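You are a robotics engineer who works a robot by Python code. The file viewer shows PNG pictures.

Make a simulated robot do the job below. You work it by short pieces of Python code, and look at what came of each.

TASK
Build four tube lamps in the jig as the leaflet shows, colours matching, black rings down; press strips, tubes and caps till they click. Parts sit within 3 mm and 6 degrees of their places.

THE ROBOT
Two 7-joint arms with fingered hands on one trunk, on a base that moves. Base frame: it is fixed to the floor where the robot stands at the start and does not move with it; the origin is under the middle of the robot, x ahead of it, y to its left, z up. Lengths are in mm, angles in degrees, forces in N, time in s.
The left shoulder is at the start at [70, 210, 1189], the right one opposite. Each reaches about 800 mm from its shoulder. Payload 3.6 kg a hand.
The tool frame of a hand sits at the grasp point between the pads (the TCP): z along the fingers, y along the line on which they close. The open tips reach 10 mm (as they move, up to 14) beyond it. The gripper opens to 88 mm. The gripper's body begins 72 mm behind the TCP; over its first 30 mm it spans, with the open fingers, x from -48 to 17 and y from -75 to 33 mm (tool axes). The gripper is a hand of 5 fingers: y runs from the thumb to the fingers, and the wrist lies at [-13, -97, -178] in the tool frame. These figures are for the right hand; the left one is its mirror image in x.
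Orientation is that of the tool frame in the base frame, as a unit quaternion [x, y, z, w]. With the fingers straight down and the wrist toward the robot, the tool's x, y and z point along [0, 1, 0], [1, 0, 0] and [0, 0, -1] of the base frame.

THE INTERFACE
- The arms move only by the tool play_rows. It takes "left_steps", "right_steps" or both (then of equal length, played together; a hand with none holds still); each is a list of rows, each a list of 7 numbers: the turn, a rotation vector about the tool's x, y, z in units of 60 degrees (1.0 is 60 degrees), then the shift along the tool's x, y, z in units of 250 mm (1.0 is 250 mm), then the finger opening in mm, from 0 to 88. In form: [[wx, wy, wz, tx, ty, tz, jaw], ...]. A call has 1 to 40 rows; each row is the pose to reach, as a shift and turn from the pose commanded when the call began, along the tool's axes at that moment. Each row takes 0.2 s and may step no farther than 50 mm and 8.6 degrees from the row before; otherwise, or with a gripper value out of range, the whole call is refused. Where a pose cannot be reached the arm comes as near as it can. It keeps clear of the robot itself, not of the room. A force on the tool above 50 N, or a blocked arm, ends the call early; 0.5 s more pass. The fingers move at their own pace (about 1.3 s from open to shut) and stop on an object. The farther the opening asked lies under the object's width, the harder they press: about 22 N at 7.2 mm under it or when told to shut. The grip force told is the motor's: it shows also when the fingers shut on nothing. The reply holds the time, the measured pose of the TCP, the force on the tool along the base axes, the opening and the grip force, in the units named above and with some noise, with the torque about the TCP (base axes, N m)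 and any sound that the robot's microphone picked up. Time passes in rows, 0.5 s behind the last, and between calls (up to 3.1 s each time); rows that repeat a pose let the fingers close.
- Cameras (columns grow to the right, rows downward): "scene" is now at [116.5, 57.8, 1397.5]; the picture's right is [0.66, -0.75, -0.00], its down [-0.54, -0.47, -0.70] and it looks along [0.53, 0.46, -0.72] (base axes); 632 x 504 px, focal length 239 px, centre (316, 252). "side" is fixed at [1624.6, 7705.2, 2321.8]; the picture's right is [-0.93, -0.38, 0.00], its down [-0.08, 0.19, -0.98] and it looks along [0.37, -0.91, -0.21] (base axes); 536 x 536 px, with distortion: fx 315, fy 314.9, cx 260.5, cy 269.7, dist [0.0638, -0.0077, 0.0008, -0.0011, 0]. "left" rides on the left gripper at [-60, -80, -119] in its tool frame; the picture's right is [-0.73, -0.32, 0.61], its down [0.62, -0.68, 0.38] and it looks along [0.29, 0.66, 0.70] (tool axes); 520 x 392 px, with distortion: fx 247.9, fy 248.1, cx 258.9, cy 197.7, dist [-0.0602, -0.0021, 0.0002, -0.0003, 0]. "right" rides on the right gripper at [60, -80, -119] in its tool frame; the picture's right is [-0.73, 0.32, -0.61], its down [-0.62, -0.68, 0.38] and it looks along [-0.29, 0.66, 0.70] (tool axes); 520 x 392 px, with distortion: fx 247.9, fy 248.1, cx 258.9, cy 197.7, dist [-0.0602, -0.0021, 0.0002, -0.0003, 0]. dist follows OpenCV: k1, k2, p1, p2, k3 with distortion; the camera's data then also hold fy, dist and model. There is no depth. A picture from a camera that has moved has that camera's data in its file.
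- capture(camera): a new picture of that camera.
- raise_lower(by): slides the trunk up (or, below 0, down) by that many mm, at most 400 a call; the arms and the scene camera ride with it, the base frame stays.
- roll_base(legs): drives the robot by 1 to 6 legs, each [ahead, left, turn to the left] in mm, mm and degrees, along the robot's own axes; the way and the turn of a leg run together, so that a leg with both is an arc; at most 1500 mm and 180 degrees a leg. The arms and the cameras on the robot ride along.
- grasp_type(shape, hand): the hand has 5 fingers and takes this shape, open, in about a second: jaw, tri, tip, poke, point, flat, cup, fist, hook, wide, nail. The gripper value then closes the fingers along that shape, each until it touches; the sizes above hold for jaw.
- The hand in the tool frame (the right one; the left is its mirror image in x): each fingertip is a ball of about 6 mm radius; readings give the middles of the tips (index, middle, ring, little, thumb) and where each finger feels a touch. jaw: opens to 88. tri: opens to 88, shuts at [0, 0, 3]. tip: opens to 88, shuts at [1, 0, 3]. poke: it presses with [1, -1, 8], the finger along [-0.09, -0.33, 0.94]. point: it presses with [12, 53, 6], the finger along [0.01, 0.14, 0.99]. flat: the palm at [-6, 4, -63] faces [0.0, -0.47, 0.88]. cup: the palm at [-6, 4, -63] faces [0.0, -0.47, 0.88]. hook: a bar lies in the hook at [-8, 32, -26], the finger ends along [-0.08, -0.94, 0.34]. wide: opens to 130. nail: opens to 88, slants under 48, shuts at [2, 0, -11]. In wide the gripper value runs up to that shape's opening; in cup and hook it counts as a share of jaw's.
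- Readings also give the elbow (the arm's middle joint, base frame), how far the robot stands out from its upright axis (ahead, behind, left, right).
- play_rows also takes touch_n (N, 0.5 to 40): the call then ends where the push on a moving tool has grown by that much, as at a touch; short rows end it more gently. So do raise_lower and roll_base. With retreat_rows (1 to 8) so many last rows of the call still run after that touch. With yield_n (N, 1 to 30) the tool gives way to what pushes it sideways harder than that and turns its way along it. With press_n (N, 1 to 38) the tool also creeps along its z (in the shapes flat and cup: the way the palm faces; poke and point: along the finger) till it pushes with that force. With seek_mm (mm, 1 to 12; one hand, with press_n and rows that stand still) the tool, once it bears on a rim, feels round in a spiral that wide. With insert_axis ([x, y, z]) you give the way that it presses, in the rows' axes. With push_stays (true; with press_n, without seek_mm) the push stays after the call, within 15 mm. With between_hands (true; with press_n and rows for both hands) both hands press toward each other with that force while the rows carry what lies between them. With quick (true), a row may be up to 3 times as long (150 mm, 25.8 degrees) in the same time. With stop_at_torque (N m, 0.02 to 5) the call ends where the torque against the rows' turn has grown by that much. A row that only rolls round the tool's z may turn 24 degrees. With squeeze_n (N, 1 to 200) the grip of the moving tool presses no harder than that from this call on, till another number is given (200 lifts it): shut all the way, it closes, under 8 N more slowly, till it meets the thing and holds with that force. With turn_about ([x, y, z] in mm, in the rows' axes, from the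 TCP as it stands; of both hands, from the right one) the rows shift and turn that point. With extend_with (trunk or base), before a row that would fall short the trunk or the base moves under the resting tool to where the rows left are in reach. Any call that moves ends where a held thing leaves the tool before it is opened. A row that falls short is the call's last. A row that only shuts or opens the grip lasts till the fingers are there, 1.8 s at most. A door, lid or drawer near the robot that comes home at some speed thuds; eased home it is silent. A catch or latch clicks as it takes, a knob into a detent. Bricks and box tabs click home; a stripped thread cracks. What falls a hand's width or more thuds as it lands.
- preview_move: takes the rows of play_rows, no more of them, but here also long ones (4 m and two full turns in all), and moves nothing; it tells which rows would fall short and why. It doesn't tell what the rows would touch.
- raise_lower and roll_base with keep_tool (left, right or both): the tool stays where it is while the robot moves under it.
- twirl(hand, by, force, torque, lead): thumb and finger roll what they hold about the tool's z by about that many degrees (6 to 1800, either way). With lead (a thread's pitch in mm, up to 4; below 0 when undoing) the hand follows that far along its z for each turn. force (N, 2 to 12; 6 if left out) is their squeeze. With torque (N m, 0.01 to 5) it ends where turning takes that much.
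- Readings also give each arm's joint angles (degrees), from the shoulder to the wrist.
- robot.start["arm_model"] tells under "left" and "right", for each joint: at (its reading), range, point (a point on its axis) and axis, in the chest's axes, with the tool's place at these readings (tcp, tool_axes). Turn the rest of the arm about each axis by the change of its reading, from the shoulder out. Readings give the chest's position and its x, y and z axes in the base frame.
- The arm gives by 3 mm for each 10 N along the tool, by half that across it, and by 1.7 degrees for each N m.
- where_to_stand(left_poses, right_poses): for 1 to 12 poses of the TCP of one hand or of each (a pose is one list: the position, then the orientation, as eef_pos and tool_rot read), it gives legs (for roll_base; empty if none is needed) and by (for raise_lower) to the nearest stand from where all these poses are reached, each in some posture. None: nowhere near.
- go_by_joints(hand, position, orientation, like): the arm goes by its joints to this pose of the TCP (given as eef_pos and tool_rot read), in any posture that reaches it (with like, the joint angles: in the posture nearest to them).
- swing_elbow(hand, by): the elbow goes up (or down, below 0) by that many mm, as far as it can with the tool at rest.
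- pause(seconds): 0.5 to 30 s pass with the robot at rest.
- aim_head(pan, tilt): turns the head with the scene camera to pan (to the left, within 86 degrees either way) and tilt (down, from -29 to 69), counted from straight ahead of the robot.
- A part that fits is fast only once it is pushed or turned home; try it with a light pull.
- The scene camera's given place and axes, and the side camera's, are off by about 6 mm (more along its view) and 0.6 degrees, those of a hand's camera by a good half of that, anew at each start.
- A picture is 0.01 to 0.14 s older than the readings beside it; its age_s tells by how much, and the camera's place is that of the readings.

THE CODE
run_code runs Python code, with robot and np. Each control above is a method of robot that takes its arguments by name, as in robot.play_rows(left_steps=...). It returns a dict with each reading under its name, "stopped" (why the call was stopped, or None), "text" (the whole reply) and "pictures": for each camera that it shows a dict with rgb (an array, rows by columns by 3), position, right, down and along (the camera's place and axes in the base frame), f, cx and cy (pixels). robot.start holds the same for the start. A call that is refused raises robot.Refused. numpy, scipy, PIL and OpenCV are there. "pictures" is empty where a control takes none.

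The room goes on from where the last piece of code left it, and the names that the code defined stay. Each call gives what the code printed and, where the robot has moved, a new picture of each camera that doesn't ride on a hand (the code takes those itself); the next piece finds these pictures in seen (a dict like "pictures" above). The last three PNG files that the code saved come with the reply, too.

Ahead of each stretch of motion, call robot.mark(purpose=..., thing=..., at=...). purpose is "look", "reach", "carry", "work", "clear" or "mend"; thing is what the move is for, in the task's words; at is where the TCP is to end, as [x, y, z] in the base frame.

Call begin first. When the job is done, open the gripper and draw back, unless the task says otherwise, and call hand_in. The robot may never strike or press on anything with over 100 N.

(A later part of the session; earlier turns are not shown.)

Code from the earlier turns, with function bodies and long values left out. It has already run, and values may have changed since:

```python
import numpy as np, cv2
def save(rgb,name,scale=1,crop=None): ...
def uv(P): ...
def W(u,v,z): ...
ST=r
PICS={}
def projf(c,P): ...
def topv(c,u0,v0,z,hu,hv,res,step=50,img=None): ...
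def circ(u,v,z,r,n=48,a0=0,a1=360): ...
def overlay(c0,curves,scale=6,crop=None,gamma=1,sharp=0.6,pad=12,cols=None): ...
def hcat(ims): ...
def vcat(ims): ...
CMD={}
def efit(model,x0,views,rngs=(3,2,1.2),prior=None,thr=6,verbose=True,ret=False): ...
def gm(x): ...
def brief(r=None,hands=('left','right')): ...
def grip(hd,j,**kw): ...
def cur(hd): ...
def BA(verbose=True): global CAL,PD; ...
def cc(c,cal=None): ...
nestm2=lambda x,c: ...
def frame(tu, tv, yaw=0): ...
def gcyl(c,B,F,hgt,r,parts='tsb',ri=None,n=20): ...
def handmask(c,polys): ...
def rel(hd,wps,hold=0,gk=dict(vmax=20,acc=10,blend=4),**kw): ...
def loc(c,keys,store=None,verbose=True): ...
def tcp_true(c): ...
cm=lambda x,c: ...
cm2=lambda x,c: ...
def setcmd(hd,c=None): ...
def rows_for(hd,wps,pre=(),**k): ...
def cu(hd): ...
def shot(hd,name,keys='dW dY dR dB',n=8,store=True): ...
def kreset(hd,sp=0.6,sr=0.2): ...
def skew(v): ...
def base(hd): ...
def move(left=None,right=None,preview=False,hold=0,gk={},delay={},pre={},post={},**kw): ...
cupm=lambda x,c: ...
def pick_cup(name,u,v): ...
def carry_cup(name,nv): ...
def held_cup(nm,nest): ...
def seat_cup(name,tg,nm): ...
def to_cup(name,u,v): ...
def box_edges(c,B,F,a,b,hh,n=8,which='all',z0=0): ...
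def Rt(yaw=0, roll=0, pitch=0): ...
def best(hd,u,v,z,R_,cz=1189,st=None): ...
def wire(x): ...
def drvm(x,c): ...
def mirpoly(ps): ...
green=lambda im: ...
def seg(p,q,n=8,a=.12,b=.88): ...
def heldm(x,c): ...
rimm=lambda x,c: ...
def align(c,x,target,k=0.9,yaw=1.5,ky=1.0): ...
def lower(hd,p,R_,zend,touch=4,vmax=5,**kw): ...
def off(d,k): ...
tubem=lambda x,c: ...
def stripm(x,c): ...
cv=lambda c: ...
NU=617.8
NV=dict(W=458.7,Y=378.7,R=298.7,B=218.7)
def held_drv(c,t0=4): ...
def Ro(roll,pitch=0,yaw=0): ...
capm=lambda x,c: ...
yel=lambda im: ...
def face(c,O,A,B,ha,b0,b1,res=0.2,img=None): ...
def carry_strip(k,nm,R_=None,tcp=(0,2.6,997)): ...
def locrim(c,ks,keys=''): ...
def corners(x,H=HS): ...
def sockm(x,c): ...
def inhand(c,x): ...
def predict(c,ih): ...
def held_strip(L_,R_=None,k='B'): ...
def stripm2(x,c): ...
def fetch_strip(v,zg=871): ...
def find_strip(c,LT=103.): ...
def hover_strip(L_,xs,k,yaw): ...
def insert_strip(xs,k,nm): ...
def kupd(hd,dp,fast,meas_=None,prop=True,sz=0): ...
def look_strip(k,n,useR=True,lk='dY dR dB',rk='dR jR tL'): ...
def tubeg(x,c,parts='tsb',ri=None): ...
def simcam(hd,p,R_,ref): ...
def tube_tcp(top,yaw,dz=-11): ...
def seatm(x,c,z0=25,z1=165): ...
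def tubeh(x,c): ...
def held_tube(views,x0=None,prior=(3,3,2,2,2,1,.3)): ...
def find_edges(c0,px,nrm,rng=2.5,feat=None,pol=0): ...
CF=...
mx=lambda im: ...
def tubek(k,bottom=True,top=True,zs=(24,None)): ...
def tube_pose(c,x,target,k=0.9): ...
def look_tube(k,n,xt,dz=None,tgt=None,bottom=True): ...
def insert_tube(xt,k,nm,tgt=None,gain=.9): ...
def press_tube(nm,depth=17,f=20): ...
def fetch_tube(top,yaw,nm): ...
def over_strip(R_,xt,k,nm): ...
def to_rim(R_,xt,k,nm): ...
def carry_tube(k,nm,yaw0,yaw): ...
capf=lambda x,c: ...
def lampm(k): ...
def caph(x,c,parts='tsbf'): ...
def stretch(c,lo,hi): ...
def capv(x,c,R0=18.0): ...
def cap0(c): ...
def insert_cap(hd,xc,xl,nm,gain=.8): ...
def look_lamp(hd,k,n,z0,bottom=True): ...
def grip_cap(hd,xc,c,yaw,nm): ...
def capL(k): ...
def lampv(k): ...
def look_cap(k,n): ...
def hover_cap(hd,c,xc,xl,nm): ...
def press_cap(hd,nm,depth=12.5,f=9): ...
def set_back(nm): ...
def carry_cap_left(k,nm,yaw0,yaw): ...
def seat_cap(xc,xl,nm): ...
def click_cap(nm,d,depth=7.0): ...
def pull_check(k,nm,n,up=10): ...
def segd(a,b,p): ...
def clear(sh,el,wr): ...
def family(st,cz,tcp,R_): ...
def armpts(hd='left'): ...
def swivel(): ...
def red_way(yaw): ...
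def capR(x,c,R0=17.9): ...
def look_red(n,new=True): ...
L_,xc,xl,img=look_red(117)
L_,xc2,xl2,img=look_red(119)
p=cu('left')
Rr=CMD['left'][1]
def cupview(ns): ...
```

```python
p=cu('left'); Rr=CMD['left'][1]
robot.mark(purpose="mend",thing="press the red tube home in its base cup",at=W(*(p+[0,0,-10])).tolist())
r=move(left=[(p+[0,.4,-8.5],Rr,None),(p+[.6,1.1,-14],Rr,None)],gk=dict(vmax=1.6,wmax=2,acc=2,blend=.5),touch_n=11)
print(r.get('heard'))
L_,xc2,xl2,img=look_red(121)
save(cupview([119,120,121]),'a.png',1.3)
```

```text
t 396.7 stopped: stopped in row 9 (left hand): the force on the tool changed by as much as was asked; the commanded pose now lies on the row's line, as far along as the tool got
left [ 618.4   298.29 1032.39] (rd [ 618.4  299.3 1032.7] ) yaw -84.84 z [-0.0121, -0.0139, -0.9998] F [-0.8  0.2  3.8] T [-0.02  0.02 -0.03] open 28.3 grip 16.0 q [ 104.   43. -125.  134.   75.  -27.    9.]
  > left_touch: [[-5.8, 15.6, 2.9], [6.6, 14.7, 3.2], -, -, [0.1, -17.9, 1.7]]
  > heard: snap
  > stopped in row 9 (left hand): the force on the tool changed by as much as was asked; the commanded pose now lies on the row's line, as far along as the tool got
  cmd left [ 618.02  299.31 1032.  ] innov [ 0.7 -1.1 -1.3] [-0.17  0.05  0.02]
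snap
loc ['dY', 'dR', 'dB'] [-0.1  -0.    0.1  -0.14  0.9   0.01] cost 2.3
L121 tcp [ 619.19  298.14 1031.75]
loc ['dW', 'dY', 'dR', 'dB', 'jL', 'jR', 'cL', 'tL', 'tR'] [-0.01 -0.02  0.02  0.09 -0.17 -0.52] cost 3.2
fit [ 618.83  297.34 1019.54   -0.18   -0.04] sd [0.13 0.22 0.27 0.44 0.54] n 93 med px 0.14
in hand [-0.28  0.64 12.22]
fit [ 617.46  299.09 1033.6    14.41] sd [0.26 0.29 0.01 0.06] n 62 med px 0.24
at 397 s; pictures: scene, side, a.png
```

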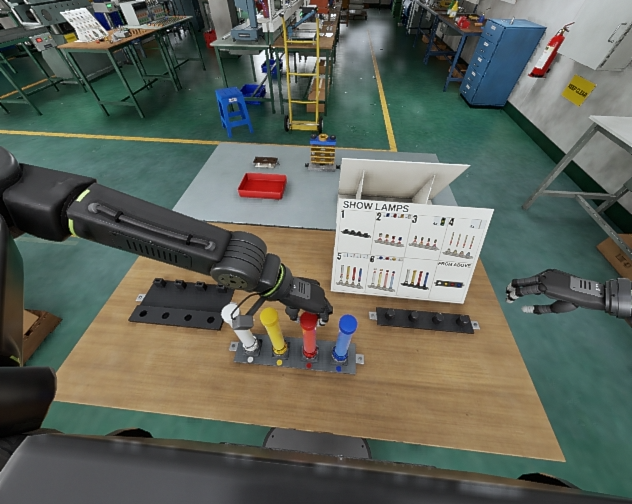

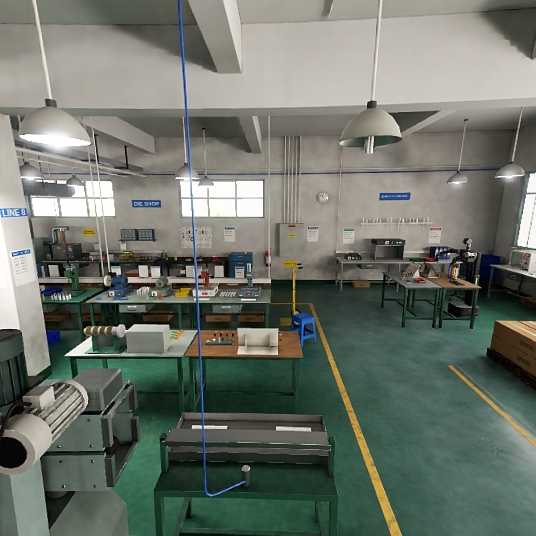

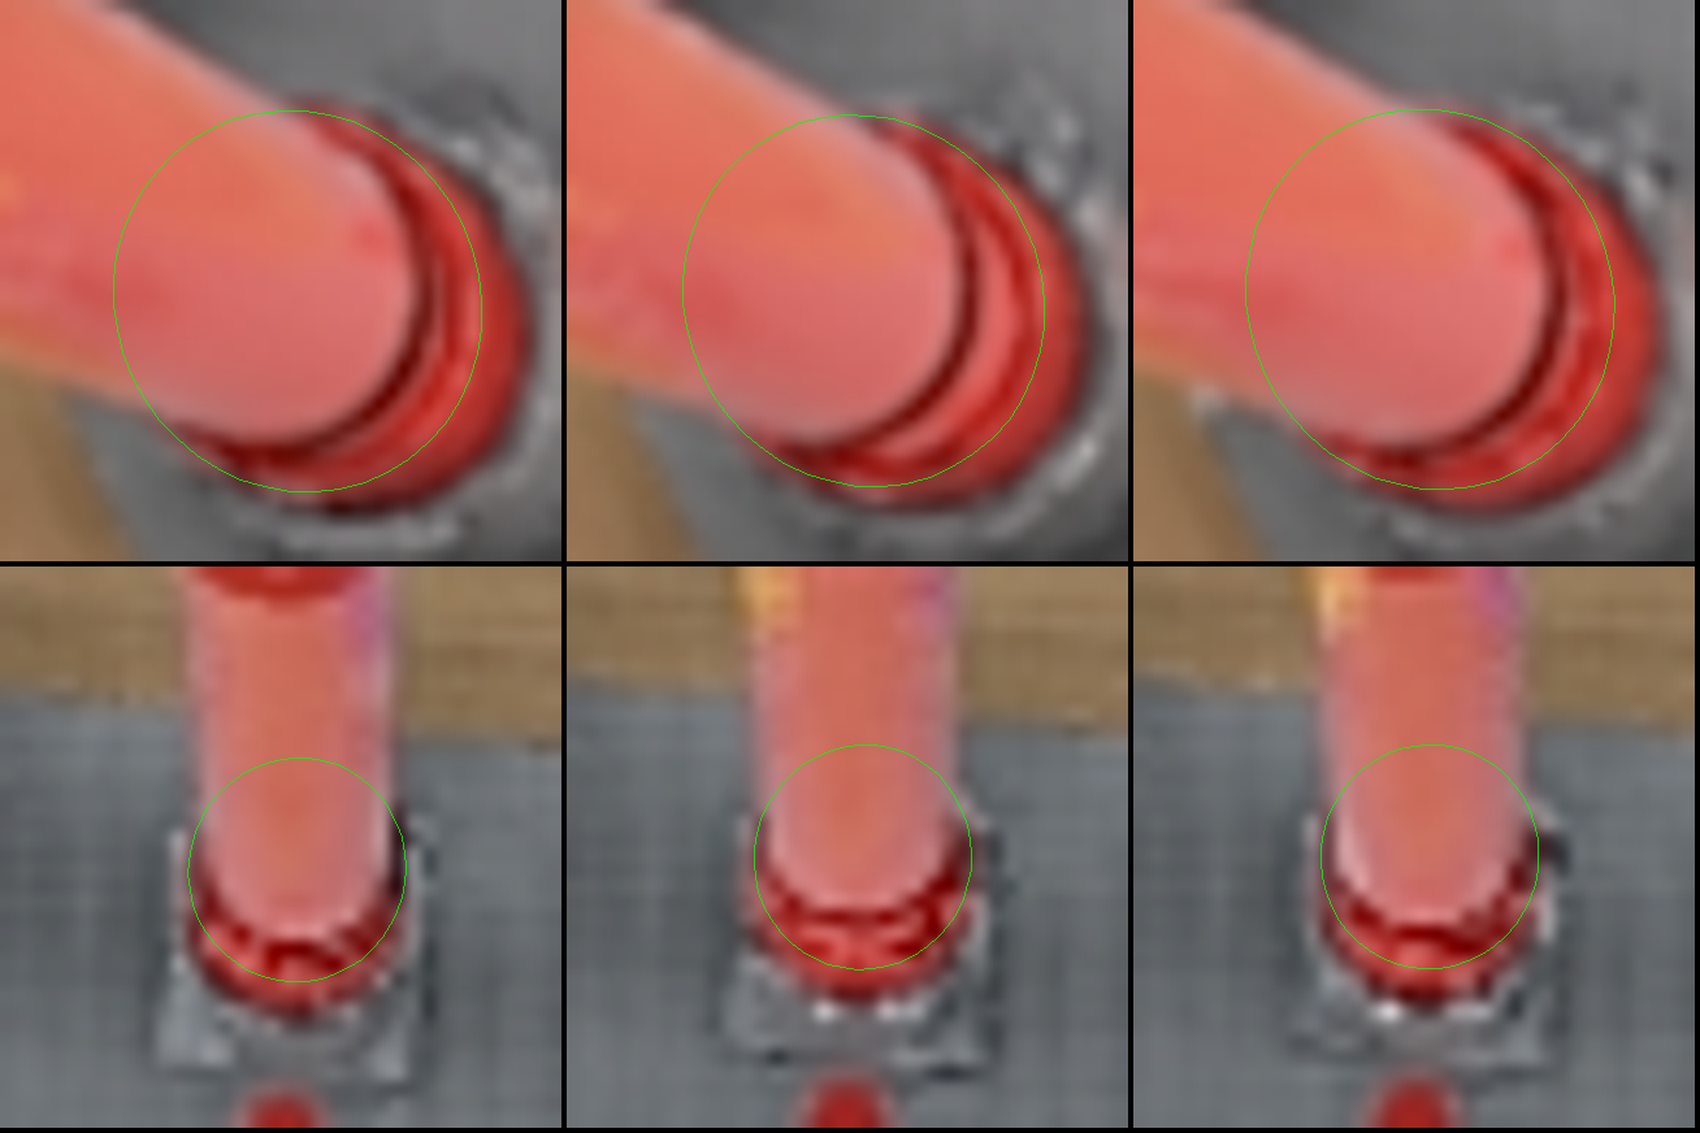

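```python
p=cu('left'); Rr=CMD['left'][1]
robot.mark(purpose="work",thing="try the red lamp's fits with a light pull",at=W(*(p+[0,0,7.5])).tolist())
r=move(left=[(p+[-.2,-.1,7.5],Rr,None)],gk=dict(vmax=2.5,acc=2.5),hold=1); print(r.get('heard'))
L_=shot('left','L122','dY dR dB',store=False); S=shot('scene','S122','dW dY dR dB jL jR cL cR tL tR',store=False)
save(cupview([120,121,122]),'a.png',1.3)
```

```text
t 398.0 stopped: None
left [ 618.66  298.46 1039.02] (rd [ 619.   298.6 1039.9] ) yaw -84.82 z [-0.012, -0.0133, -0.9998] F [ 0.1  0.8 -1.3] T [-0.01 -0.01  0.03] open 27.3 grip 11.0 q [ 106.   43. -124.  134.   76.  -28.    8.]
  > left_touch: [[-6.7, 15.7, 2.6], [6.3, 14.9, 3.2], -, -, [-0.9, -17.8, 2.5]]
  cmd left [ 618.04  299.01 1039.17] innov [ 0.8 -0.8 -0.5] [-0.11  0.03  0.04]
None
loc ['dY', 'dR', 'dB'] [-0.05  0.01  0.05 -0.07  0.38 -0.16] cost 0.5
L122 tcp [ 618.58  298.76 1038.1 ]
loc ['dW', 'dY', 'dR', 'dB', 'jL', 'jR', 'cL', 'tL', 'tR'] [-0.01 -0.01  0.02  0.09 -0.19 -0.54] cost 3.8
at 398 s; pictures: scene, side, a.png
```

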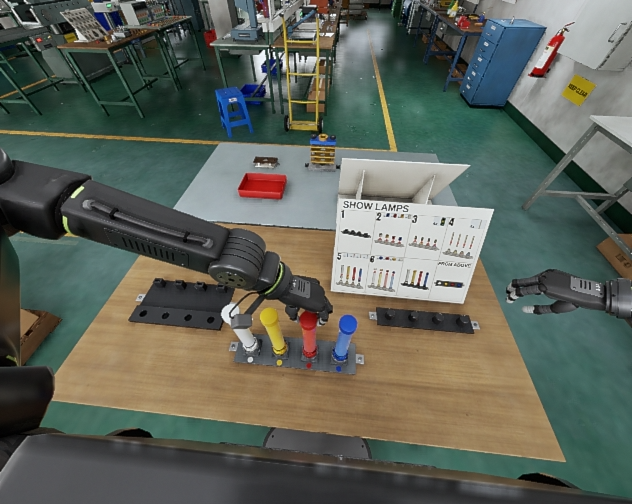

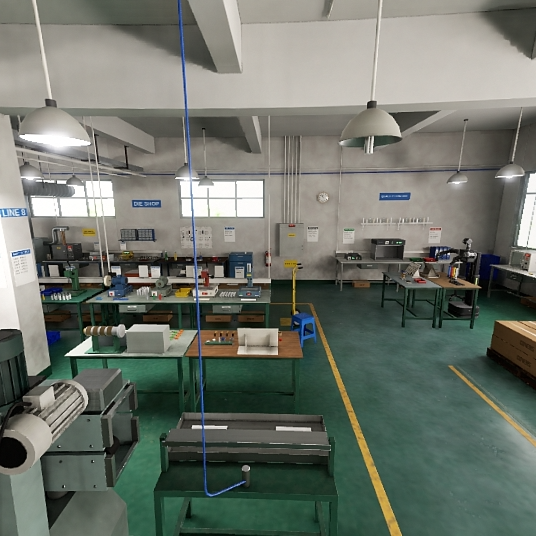

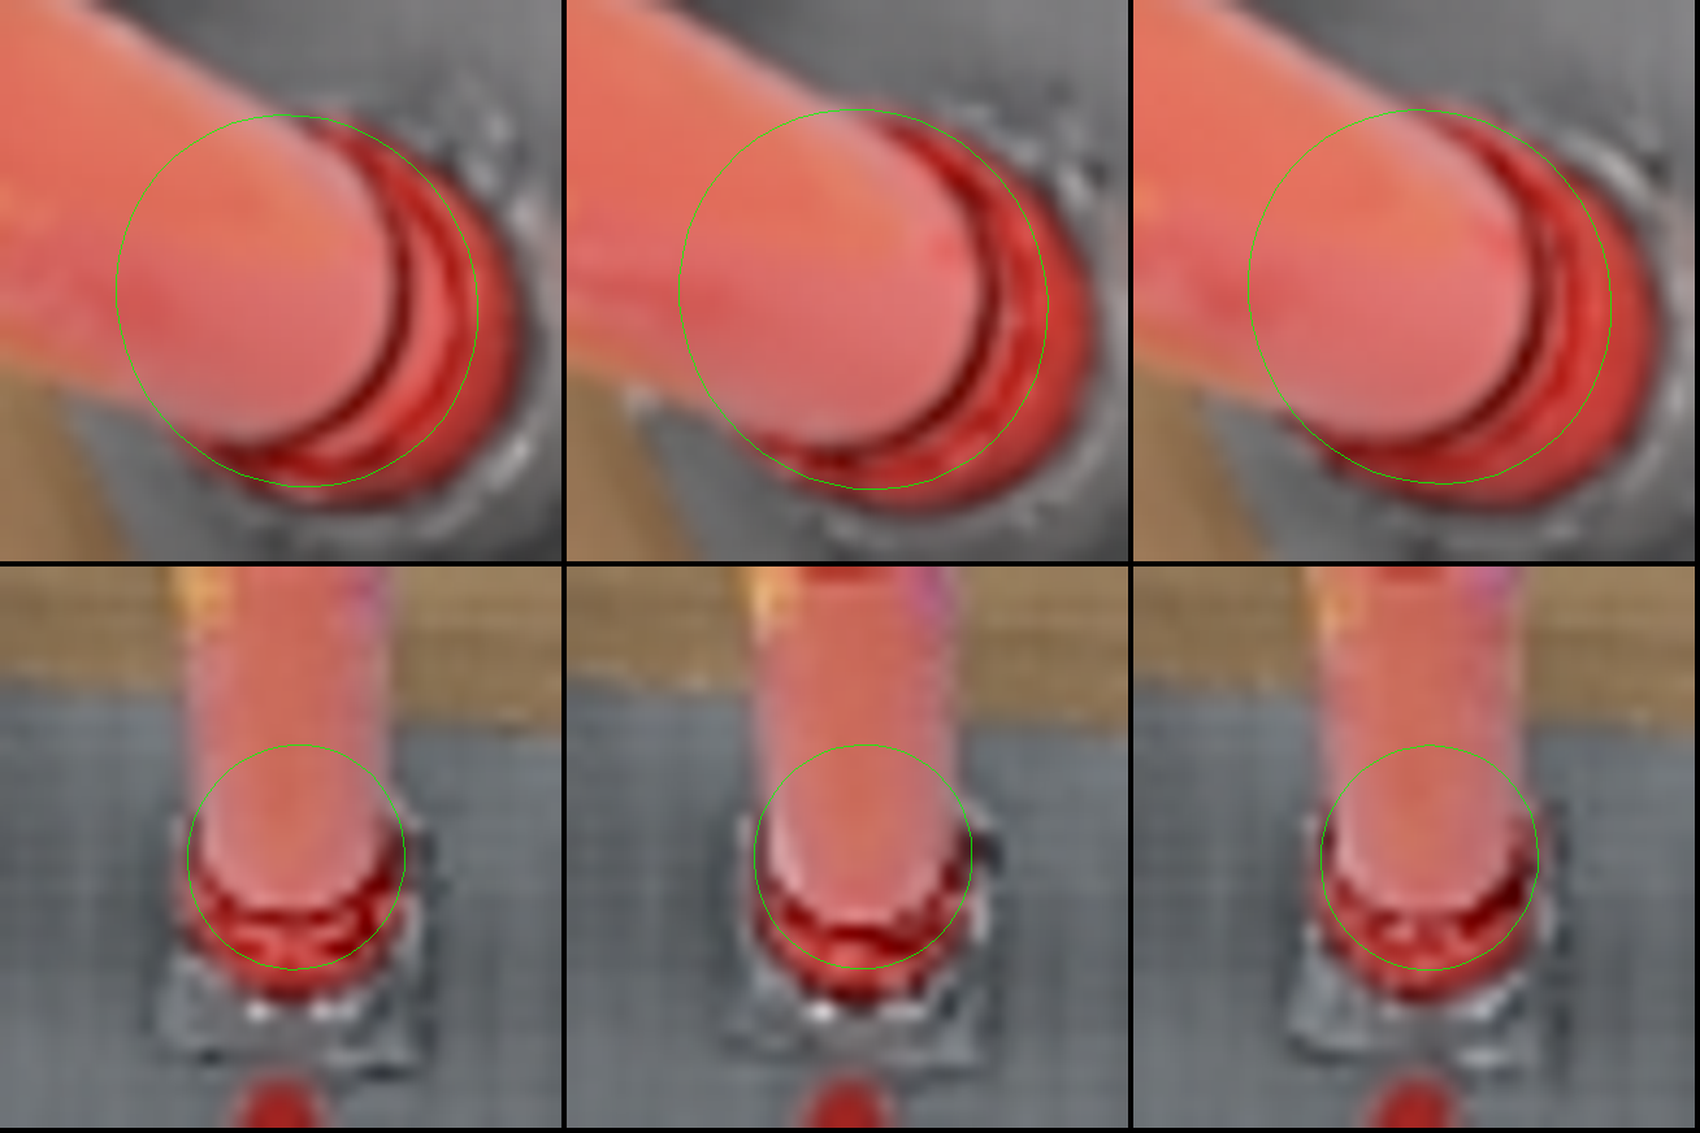

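```python
p=cu('left'); Rr=CMD['left'][1]
robot.mark(purpose="work",thing="set the red lamp back in its nest",at=W(*(p+[0,0,-6])).tolist())
r=move(left=[(p+[-.2,0,-7.2],Rr,None)],gk=dict(vmax=1.8,acc=2),touch_n=3)
p=cu('left'); Pw=(590,630,1060); Rw=Ro(0,-18,-62)
robot.mark(purpose="clear",thing="red cap",at=W(*Pw).tolist())
mv=dict(left=[(p+[0,0,58],Rr,48),((612,500,1094),Ro(0,-10,-74),48),(Pw,Rw,48)],pre=dict(left=[48]),gk=dict(blend=[22,45],acc=13))
if not r.get('heard') and 'every row is in reach' in move(**mv,preview=True)['text']: move(**mv)
L_=shot('left','L123','dW dY dR dB jL',store=False); S=shot('scene','S123','dW dY dR dB jL jR cL cR tL tR',store=False); R_=shot('right','R123','dW dY dR dB jR',store=False)
save(hcat([overlay(L_,[],2.2,crop=(150,0,520,330),gamma=.8),overlay(S,[],5.5,crop=(205,285,385,390),gamma=.8)]),'a.png')
```

```text
t 399.7 stopped: None
left [ 618.21  299.3  1032.17] (rd [ 617.8  299.1 1032.1] ) yaw -84.85 z [-0.0116, -0.0133, -0.9998] F [0.7 0.2 2.2] T [-0.02  0.01  0.01] open 27.1 grip 16.1 q [ 104.   43. -125.  134.   75.  -27.    9.]
  > left_touch: [[-7.0, 15.0, 2.9], [6.7, 15.3, 3.0], -, -, [-1.3, -18.3, 2.2]]
  cmd left [ 617.93  299.08 1032.06] innov [0.4 0.3 0.2] [-0.09  0.    0.  ]
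13 rows; every row is in reach
left 
t 404.8 stopped: None
left [ 590.21  628.92 1061.72] (rd [ 589.7  628.3 1062.1] ) yaw -61.84 z [0.145, -0.2699, -0.9519] F [0.4 0.4 0. ] T [-0.03 -0.01  0.01] open 48.1 grip 0.0 q [ 115.  120. -122.  118.  127.  -64.  -75.]
  cmd left [ 589.99  629.79 1060.47] innov [ 0.2 -1.1  1.7] [0.15 0.05 0.17]
loc ['dW', 'dY', 'dR', 'dB', 'jL'] [-0.    0.04 -0.01  0.34 -0.21  0.12] cost 1.0
L123 tcp [ 590.44  629.2  1061.09]
loc ['dW', 'dY', 'dR', 'dB', 'jL', 'jR', 'tL', 'tR'] [-0.01  0.01  0.05 -0.17 -0.02 -0.1 ] cost 1.7
loc ['dY', 'dR', 'dB', 'jR'] [-0.1   0.02 -0.06 -0.04  0.41  0.12] cost 1.1
R123 tcp [ 690.06 -129.16 1048.66]
at 405 s; pictures: scene, side, a.png
```

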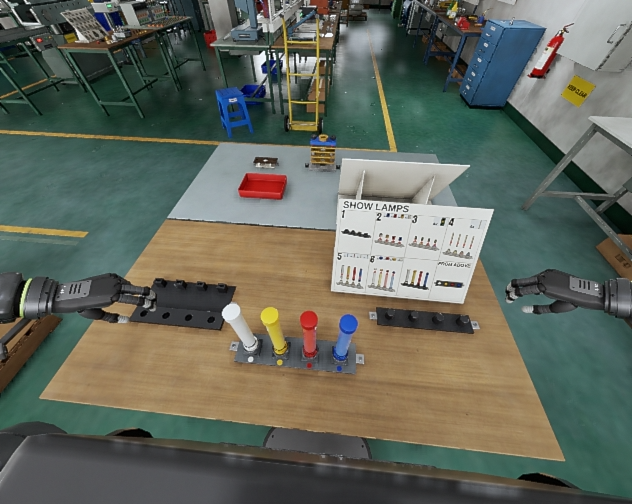

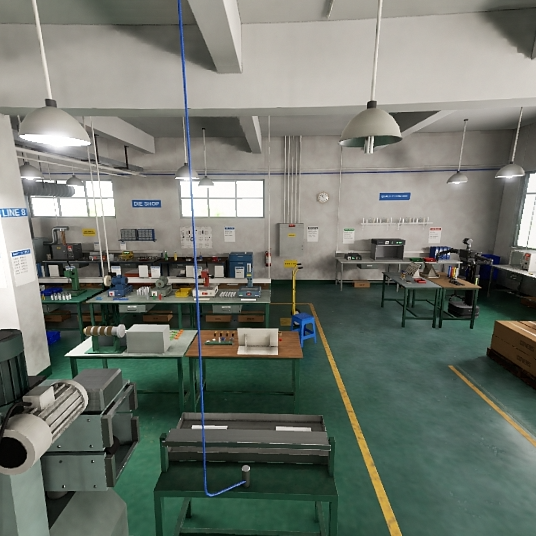

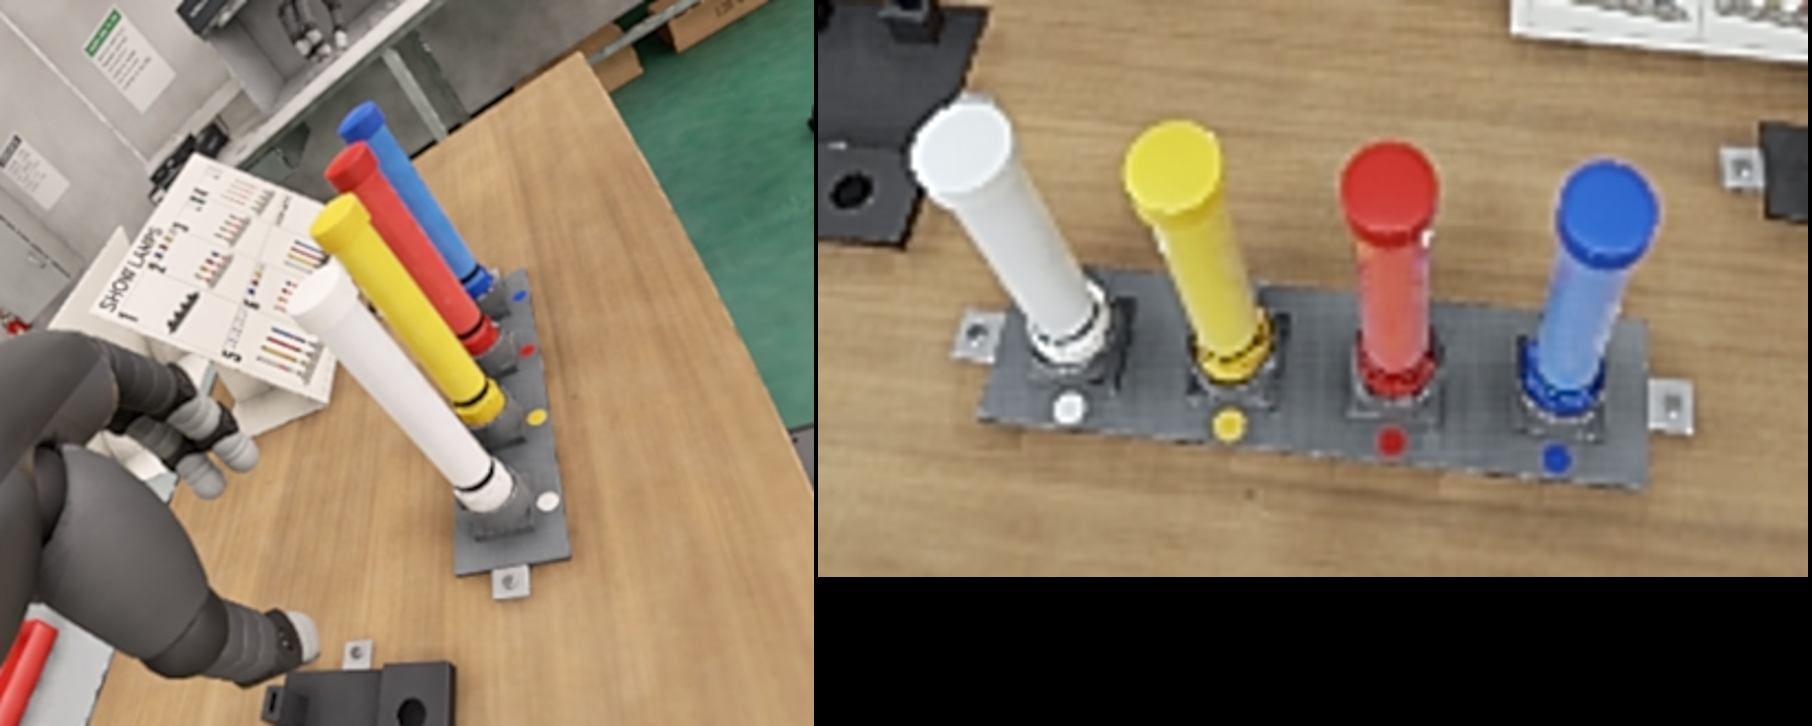

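```python
def final(k):
    def m(x,c):
        B=np.array([NU,NV[k],838.]); d=x[:3]-B; F=frame(np.degrees(d[0]/d[2]),np.degrees(d[1]/d[2])); cf={'feat':CF[k],'thr':8}
        o=[(p,cf) for p,q in gcyl(c,x[:3],F,15.8,17.9,'ts')]
        if c['cam']=='left': o+=[(p,{'thr':3}) for p,q in gcyl(c,x[:3],F,15.8,17.9,'b')]
        C=uv(c['position'])-B; a=np.degrees(np.arctan2(C[1],C[0]))
        o.append((circ(NU,NV[k],x[3],14.6,14,a-(60 if k=='W' or c['cam']!='left' else 5),a+65),{'feat':mx,'pol':2,'thr':5}))
        return o
    return m
XF={}
for k in 'WYRB':
    XF[k]=efit(final(k),[NU,NV[k],1021,858.5],[L_,S],prior=[2,2,2,2],rngs=(2,1.5,1),verbose=False); x=XF[k]
    print(k,'cap off the nest axis',(x[:2]-[NU,NV[k]]).round(1),'cap bottom z %.1f ring z %.1f'%(x[2],x[3]),'lean deg %.2f'%np.degrees(np.hypot(*(x[:2]-[NU,NV[k]]))/183))
a=hcat([overlay(c,[p for k in 'WYRB' for p,o in final(k)(XF[k],cc(c))],s,gamma=.8) for c,s in((L_,4.5),(S,7))]); save(a,'a.png',min(1,1900/a.shape[1]))
S0=PICS['S14']
save(hcat([topv(c,1000,300,800,620,720,1.6,100) for c in(S0,S)]),'b.png')
print(ST['left_opening'],ST['right_opening'],ST['left_wrist_force'],ST['right_wrist_force'])
```

```text
W cap off the nest axis [-0.1  0.6] cap bottom z 1022.1 ring z 858.5 lean deg 0.19
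Y cap off the nest axis [0.2 0.4] cap bottom z 1021.0 ring z 858.5 lean deg 0.15
R cap off the nest axis [0.6 0.6] cap bottom z 1021.3 ring z 858.8 lean deg 0.27
B cap off the nest axis [0.3 0.2] cap bottom z 1021.5 ring z 858.7 lean deg 0.12
48.1 25.1 [0.2, 0.5, 0.0] [-0.9, 0.3, -0.1]
at 405 s; pictures: a.png, b.png
```

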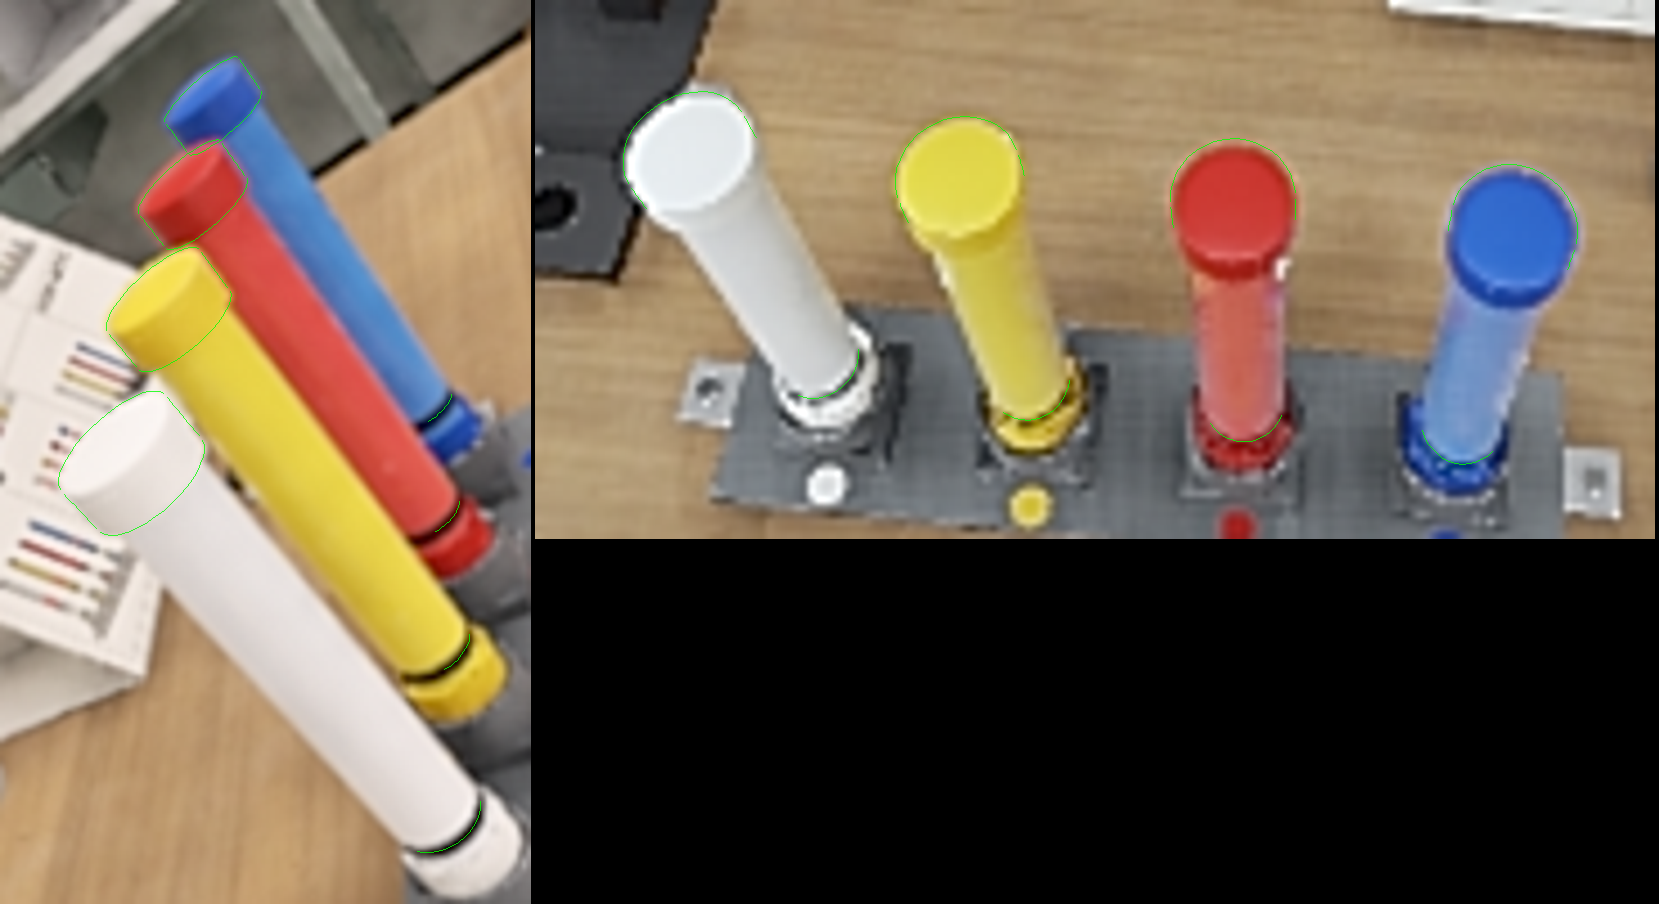

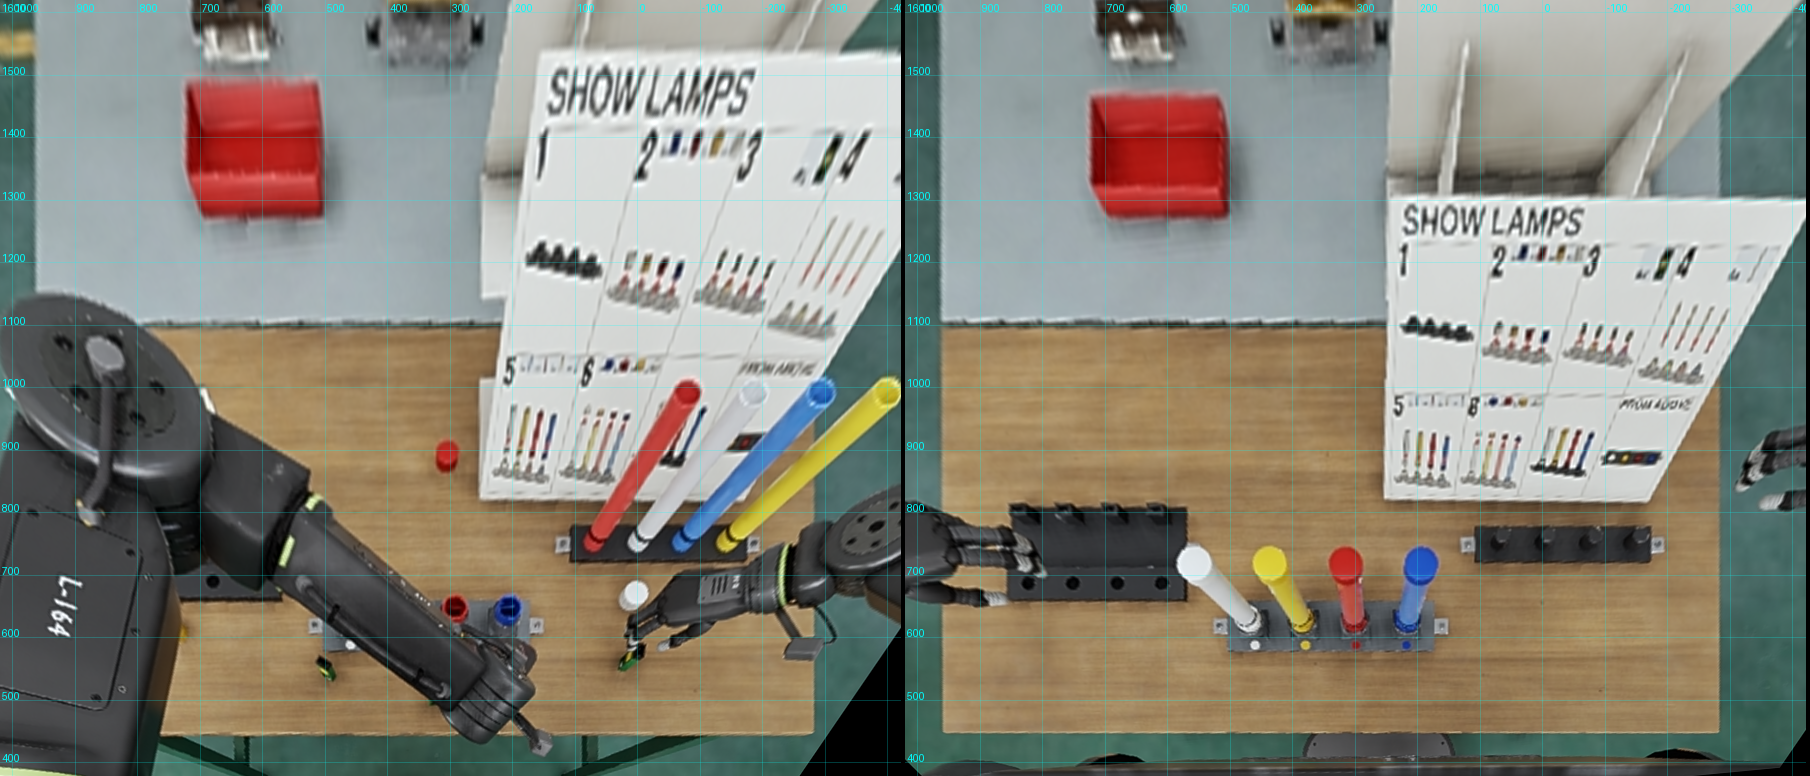

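Request:
hand_in()

```text
Handed in.
```

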